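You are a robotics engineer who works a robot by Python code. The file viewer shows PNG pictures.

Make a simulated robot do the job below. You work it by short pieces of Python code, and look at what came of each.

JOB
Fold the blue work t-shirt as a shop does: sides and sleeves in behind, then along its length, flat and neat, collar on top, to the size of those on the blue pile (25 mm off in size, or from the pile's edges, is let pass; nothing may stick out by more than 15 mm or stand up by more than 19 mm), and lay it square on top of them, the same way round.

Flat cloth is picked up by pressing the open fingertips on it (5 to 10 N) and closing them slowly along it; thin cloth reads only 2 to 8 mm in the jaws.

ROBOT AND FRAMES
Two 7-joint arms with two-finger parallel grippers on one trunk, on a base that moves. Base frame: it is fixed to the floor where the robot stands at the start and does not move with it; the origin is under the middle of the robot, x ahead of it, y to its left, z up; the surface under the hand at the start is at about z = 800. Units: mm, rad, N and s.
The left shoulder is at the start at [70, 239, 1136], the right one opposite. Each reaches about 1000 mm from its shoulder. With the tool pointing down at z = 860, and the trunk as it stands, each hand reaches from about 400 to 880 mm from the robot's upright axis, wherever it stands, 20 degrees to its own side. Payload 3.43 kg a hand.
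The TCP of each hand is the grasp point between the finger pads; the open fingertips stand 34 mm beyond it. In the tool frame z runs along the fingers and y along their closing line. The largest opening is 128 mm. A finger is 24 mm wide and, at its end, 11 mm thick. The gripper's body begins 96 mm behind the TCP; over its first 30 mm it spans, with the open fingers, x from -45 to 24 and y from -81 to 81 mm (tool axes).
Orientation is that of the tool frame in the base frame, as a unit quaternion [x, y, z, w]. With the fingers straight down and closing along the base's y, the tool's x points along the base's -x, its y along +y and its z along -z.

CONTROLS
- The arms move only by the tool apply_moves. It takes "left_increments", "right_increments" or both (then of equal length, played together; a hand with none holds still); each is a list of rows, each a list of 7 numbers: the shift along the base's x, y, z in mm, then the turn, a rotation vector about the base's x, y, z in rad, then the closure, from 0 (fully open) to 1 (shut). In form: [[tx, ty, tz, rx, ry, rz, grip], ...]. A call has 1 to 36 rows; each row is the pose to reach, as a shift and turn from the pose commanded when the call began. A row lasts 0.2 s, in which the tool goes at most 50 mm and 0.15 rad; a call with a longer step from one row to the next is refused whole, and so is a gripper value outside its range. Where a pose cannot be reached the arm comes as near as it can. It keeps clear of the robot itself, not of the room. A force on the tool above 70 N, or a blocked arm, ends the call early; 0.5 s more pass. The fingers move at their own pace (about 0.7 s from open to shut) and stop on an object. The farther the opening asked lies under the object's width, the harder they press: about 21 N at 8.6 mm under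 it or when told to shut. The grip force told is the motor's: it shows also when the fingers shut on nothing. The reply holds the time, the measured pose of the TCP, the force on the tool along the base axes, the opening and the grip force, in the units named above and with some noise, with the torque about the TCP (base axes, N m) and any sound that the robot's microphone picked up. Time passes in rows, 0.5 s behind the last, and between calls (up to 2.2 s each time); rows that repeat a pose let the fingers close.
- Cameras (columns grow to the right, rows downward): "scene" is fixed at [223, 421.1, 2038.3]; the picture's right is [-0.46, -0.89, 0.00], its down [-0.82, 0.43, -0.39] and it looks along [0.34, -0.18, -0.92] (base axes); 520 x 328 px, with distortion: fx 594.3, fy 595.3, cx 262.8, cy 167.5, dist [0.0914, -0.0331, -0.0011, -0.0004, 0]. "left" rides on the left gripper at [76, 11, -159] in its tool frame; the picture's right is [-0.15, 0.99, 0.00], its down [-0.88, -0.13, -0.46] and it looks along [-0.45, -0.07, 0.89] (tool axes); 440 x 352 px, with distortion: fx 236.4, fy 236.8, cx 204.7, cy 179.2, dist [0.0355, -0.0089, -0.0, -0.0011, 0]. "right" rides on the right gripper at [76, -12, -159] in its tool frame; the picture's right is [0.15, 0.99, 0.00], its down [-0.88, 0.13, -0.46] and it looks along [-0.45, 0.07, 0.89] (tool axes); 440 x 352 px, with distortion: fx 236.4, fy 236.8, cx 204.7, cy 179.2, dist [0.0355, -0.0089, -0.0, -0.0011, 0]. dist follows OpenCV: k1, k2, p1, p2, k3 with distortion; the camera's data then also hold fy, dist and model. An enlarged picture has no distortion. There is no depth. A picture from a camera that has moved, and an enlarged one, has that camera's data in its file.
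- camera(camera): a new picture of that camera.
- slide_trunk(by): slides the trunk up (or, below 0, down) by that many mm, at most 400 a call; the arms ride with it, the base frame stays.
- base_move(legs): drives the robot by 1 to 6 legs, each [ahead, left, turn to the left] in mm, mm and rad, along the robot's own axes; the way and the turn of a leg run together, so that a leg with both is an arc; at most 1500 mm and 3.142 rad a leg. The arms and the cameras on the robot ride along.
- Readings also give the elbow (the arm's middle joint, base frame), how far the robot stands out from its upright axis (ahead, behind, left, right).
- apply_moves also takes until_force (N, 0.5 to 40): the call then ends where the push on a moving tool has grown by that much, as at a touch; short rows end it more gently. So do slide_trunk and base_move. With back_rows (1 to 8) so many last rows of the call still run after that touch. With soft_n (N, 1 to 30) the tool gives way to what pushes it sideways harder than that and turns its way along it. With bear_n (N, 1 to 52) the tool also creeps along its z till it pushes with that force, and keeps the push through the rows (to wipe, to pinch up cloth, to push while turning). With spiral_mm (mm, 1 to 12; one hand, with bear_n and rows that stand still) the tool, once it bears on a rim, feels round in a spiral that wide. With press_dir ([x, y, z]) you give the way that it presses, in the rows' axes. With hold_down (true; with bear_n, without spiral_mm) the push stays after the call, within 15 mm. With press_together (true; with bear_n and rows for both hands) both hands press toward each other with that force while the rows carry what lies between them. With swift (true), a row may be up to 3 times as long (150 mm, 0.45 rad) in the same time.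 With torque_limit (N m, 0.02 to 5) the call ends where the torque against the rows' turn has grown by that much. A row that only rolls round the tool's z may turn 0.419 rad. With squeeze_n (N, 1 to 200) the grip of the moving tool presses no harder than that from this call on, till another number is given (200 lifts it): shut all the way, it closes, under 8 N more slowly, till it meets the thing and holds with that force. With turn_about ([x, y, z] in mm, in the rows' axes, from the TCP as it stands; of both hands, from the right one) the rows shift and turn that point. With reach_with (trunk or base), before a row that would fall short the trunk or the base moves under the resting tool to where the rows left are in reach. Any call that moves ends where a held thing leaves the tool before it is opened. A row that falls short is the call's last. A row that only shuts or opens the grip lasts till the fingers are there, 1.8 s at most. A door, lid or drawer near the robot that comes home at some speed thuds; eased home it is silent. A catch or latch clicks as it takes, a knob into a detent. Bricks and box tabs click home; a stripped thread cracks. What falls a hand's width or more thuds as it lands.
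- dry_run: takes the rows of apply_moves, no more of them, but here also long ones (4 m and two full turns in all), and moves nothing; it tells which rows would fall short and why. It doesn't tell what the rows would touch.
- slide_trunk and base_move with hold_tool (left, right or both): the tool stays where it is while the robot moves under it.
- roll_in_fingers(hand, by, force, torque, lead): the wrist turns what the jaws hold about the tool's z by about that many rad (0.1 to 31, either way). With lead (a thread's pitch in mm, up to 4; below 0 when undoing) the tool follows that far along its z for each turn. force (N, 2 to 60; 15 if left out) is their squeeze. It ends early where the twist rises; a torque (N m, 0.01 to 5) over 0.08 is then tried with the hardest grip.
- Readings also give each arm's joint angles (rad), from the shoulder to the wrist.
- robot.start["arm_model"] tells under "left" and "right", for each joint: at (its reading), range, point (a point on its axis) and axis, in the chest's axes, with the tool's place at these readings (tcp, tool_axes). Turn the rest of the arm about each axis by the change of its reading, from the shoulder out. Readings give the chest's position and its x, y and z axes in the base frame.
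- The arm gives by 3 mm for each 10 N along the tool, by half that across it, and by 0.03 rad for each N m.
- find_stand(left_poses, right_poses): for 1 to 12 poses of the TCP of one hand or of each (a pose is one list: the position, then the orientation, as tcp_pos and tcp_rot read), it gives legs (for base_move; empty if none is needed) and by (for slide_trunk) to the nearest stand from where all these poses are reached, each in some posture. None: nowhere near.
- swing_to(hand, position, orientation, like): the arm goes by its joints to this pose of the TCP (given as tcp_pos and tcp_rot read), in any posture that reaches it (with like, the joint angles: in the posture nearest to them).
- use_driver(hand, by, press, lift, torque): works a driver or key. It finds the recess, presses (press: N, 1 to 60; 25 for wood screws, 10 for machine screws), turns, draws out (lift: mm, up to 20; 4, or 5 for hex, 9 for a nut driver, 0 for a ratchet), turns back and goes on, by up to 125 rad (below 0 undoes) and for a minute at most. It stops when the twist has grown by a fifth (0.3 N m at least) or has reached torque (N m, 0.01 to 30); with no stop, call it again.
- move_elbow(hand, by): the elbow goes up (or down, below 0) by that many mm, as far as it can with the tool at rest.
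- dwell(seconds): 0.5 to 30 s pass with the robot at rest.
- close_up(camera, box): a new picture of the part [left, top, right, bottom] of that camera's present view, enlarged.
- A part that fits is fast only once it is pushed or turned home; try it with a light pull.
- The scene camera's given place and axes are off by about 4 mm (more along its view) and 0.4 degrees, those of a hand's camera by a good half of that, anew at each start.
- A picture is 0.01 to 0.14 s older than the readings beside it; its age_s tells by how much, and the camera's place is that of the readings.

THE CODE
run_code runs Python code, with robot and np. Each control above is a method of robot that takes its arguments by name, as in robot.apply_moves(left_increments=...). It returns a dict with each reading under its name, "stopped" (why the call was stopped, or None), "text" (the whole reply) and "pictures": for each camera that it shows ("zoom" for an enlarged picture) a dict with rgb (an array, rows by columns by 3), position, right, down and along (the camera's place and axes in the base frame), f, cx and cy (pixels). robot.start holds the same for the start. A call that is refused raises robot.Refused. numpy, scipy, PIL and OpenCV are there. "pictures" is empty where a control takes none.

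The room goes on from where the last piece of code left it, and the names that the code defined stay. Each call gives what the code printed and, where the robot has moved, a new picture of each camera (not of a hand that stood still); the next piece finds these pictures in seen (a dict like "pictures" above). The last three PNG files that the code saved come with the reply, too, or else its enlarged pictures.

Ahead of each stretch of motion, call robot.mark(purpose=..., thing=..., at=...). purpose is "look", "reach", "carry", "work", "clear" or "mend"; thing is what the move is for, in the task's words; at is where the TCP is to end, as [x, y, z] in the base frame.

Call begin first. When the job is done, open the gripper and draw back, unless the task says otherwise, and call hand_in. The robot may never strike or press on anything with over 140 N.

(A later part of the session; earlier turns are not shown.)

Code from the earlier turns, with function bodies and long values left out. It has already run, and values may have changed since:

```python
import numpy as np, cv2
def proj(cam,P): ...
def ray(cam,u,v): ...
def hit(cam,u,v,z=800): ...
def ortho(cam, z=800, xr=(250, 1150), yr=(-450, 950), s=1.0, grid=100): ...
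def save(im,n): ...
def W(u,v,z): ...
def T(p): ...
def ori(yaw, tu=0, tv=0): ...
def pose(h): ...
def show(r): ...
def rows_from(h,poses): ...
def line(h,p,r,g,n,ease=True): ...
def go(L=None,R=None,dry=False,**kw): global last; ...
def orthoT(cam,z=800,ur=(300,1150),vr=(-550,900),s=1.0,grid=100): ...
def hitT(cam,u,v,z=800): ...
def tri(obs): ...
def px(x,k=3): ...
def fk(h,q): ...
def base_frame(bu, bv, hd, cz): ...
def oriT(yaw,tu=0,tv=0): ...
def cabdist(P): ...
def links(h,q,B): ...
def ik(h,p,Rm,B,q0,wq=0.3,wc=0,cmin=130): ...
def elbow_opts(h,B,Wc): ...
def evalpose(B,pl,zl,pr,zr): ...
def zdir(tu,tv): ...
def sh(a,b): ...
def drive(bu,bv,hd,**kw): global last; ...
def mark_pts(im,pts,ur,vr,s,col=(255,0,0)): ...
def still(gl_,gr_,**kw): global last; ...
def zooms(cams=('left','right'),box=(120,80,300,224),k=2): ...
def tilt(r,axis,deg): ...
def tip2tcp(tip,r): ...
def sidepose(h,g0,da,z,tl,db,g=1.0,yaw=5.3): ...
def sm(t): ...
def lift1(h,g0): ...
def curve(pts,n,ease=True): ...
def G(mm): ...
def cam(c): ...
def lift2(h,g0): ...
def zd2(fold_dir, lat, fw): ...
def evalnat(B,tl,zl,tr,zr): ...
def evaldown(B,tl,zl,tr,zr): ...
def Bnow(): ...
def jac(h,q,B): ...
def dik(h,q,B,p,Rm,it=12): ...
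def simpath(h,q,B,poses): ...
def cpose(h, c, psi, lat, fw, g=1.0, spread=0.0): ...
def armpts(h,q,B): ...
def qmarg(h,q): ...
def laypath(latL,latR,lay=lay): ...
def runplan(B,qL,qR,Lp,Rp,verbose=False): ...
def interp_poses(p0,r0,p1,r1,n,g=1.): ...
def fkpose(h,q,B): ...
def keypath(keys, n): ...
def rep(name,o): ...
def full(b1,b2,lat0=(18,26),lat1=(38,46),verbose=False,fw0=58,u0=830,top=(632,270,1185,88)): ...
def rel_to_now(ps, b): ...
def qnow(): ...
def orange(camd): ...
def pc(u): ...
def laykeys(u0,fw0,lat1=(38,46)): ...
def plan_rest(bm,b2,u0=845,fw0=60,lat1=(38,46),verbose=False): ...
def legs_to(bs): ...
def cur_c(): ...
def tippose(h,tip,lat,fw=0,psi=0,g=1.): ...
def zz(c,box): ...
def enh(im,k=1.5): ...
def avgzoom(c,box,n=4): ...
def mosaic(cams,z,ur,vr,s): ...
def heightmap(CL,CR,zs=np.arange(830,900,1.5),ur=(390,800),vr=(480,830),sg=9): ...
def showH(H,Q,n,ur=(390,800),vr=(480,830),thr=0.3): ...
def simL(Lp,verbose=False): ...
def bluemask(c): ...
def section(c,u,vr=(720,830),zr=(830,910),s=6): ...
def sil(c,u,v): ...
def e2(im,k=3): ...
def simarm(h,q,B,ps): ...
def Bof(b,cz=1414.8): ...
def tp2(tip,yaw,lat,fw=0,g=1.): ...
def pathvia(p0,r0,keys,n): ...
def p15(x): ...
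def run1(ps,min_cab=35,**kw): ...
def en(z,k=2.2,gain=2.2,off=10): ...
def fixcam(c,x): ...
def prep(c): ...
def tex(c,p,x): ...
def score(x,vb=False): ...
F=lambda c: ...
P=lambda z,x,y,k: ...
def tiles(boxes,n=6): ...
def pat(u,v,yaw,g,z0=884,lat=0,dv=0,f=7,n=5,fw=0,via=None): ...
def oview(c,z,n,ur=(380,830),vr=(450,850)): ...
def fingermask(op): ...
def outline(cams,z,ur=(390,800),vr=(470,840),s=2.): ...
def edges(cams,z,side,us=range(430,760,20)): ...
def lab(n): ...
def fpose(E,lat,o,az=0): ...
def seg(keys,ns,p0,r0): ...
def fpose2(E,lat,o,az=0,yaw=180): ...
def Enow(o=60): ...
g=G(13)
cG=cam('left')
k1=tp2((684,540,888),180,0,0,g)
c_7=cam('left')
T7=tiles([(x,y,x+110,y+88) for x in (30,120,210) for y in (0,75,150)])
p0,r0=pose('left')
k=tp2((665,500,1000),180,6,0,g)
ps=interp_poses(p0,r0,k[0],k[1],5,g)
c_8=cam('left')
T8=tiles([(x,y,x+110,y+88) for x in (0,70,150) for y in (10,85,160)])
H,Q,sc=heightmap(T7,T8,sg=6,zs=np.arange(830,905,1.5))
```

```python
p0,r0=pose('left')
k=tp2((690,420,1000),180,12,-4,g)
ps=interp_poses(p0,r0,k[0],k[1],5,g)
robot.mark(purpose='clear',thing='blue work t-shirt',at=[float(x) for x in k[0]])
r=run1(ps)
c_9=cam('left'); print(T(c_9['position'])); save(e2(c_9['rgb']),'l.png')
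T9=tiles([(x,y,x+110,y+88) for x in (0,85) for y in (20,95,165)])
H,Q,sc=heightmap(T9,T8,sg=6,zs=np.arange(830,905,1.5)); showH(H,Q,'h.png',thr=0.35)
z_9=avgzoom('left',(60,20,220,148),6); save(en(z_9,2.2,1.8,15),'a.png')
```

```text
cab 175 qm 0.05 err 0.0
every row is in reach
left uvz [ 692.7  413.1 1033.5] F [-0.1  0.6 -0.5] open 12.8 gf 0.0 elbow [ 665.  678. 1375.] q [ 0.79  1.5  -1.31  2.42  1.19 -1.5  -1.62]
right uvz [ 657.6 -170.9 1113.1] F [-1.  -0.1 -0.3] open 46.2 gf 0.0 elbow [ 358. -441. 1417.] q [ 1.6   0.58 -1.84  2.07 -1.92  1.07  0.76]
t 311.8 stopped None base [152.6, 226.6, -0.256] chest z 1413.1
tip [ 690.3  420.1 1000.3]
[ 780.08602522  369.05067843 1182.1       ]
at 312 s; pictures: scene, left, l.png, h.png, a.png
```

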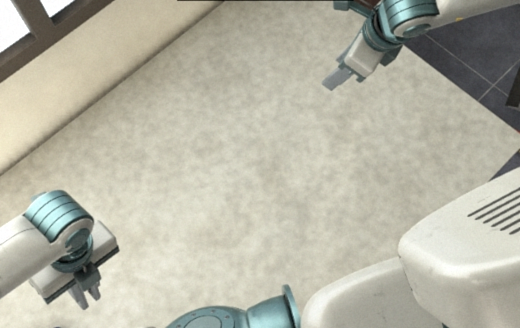

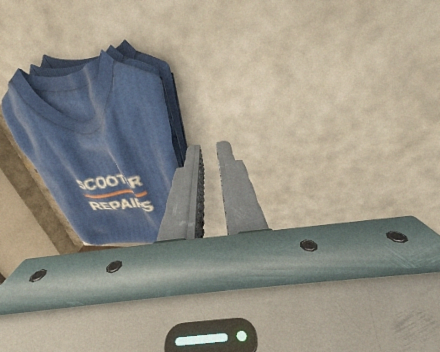

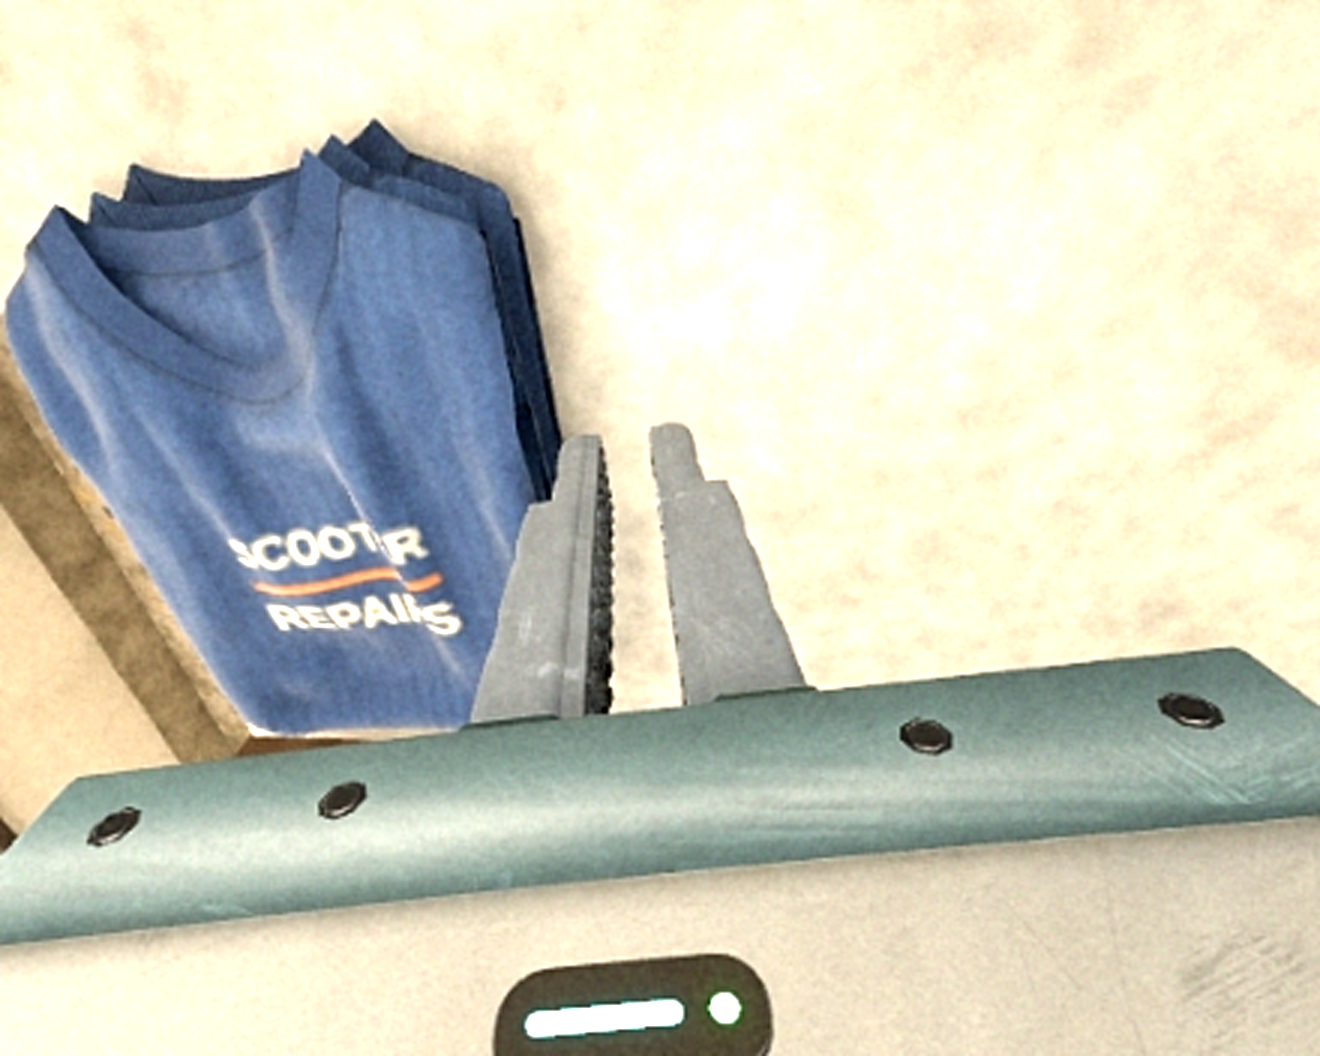

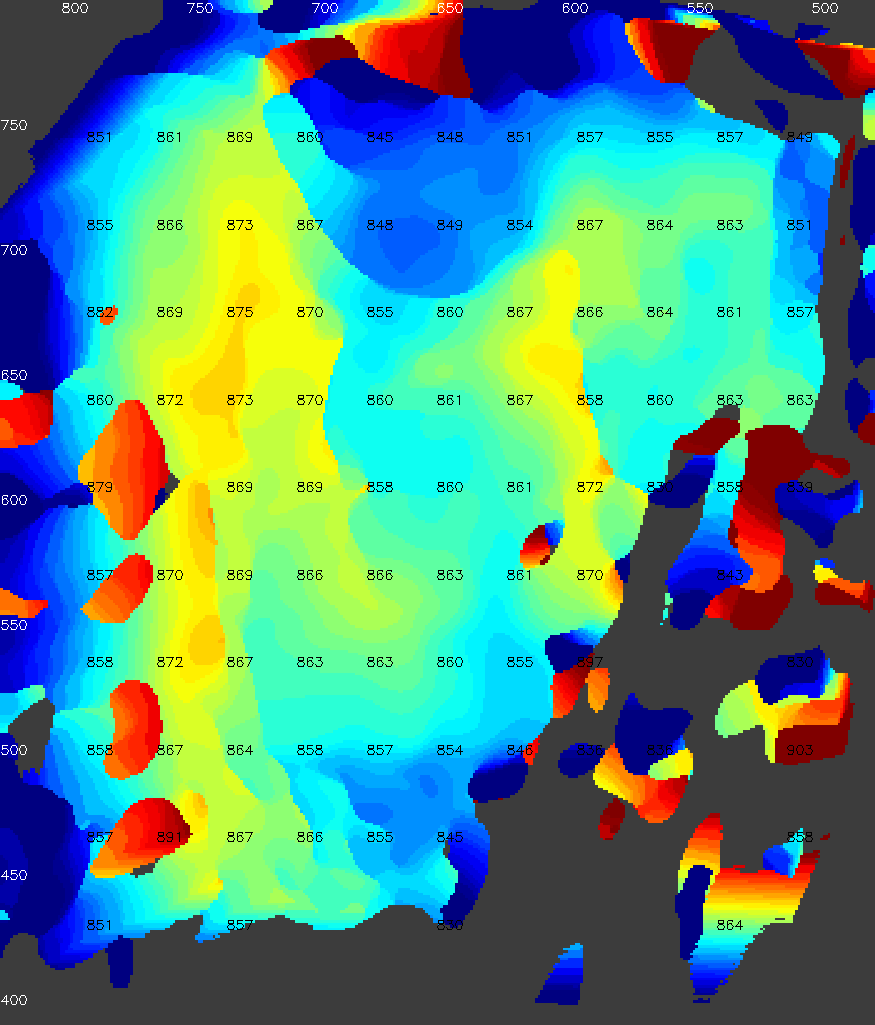

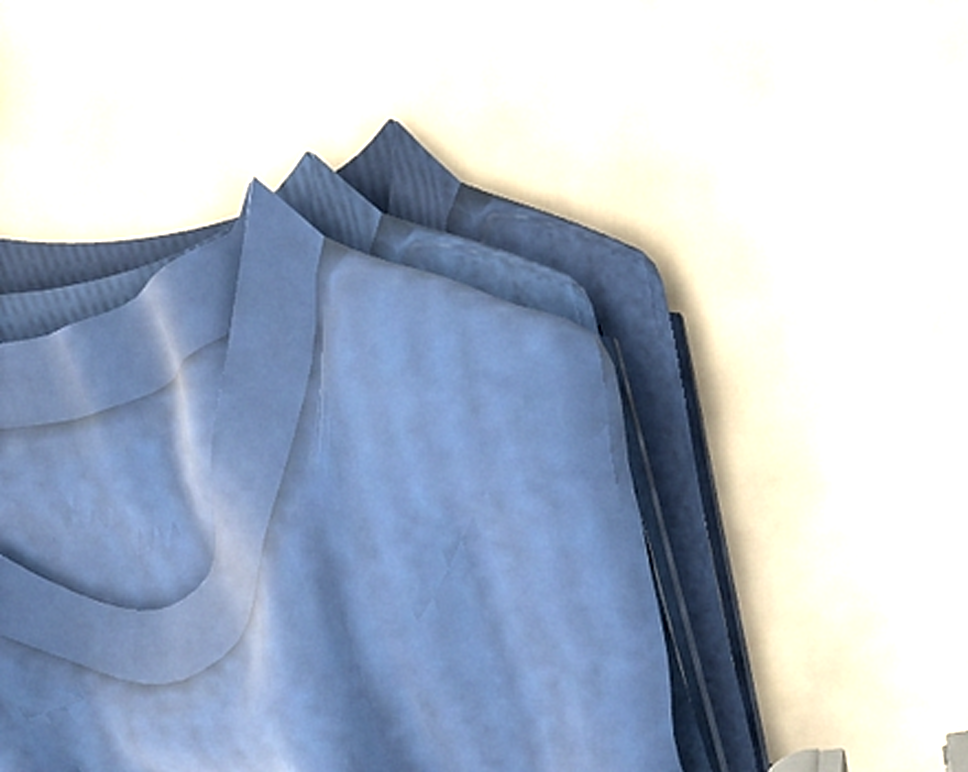

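```python
cc=F(c_9)
print('upper bound at v=775',[(u,float(sil(cc,u,775))) for u in range(450,740,40)])
Hm,Qm,_=heightmap(T7,T8,sg=6,zs=np.arange(830,905,1.5))
sub=Hm[800-740:800-490,830-785:830-525]; qs=Qm[800-740:800-490,830-785:830-525]; ok=qs>0.55
print('median',np.median(sub[ok]),'99%',np.percentile(sub[ok],99))
p0,r0=pose('left')
k=tp2((700,385,1005),180,12,-4,0.)
ps=line('left',k[0],k[1],0.,5)
robot.mark(purpose='clear',thing='blue work t-shirt',at=[float(x) for x in k[0]])
r=run1(ps)
c_10=cam('left'); save(e2(c_10['rgb']),'l.png')
```

```text
upper bound at v=775 [(450, 868.5), (490, 871.0), (530, 872.5), (570, 872.5), (610, 871.0), (650, 876.0), (690, 877.0), (730, 868.5)]
median 864.5 99% 875.0
cab 212 qm 0.10 err 0.1
every row is in reach
left uvz [ 702.4  378.2 1037.6] F [ 0.9  0.  -0.6] open 128.0 gf 0.0 elbow [ 689.  653. 1349.] q [ 0.83  1.4  -1.28  2.4   1.23 -1.58 -1.58]
right uvz [ 657.7 -171.2 1112.9] F [-0.9 -0.  -0.3] open 46.2 gf 0.1 elbow [ 358. -440. 1417.] q [ 1.6   0.58 -1.84  2.07 -1.92  1.07  0.76]
t 313.3 stopped None base [152.6, 226.6, -0.258] chest z 1413.1
tip [ 699.9  385.2 1004.4]
at 313 s; pictures: scene, left, l.png
```

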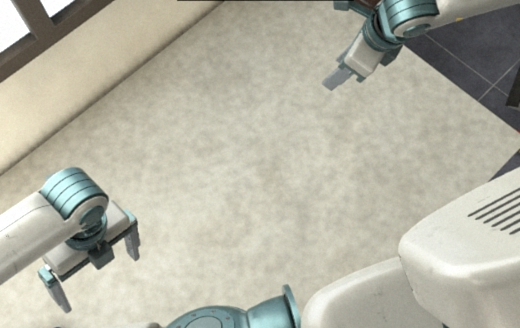

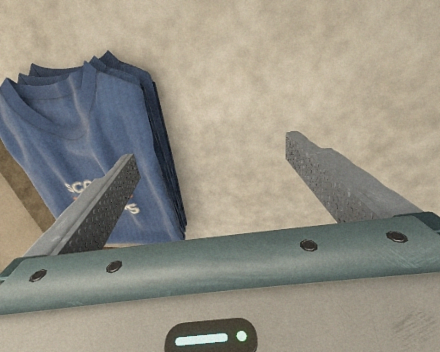

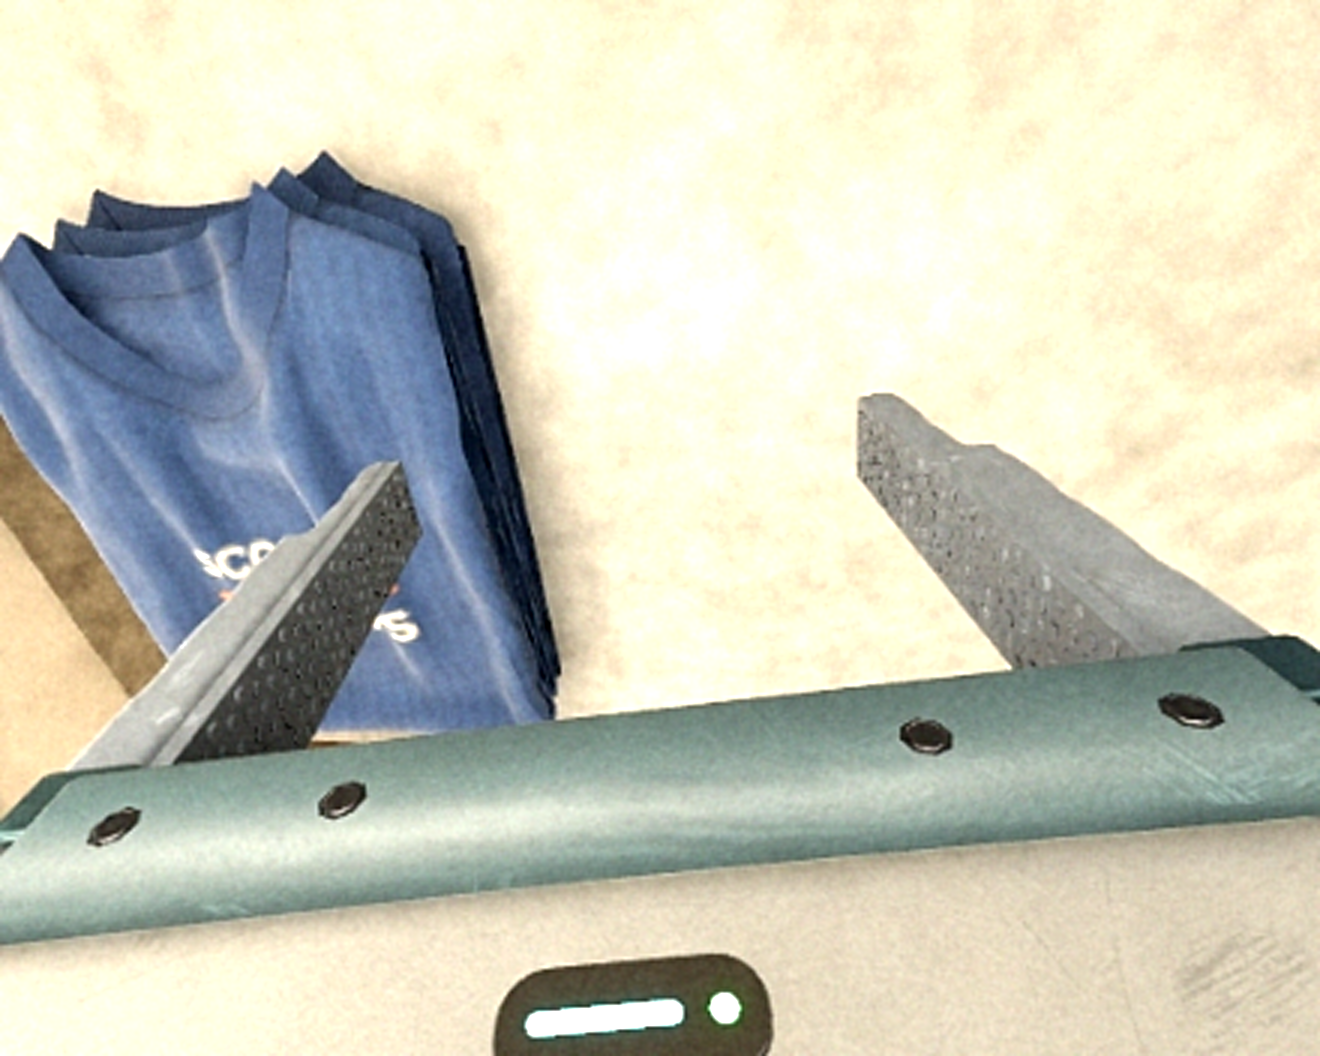

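Request:
hand_in()

```text
Handed in.
```

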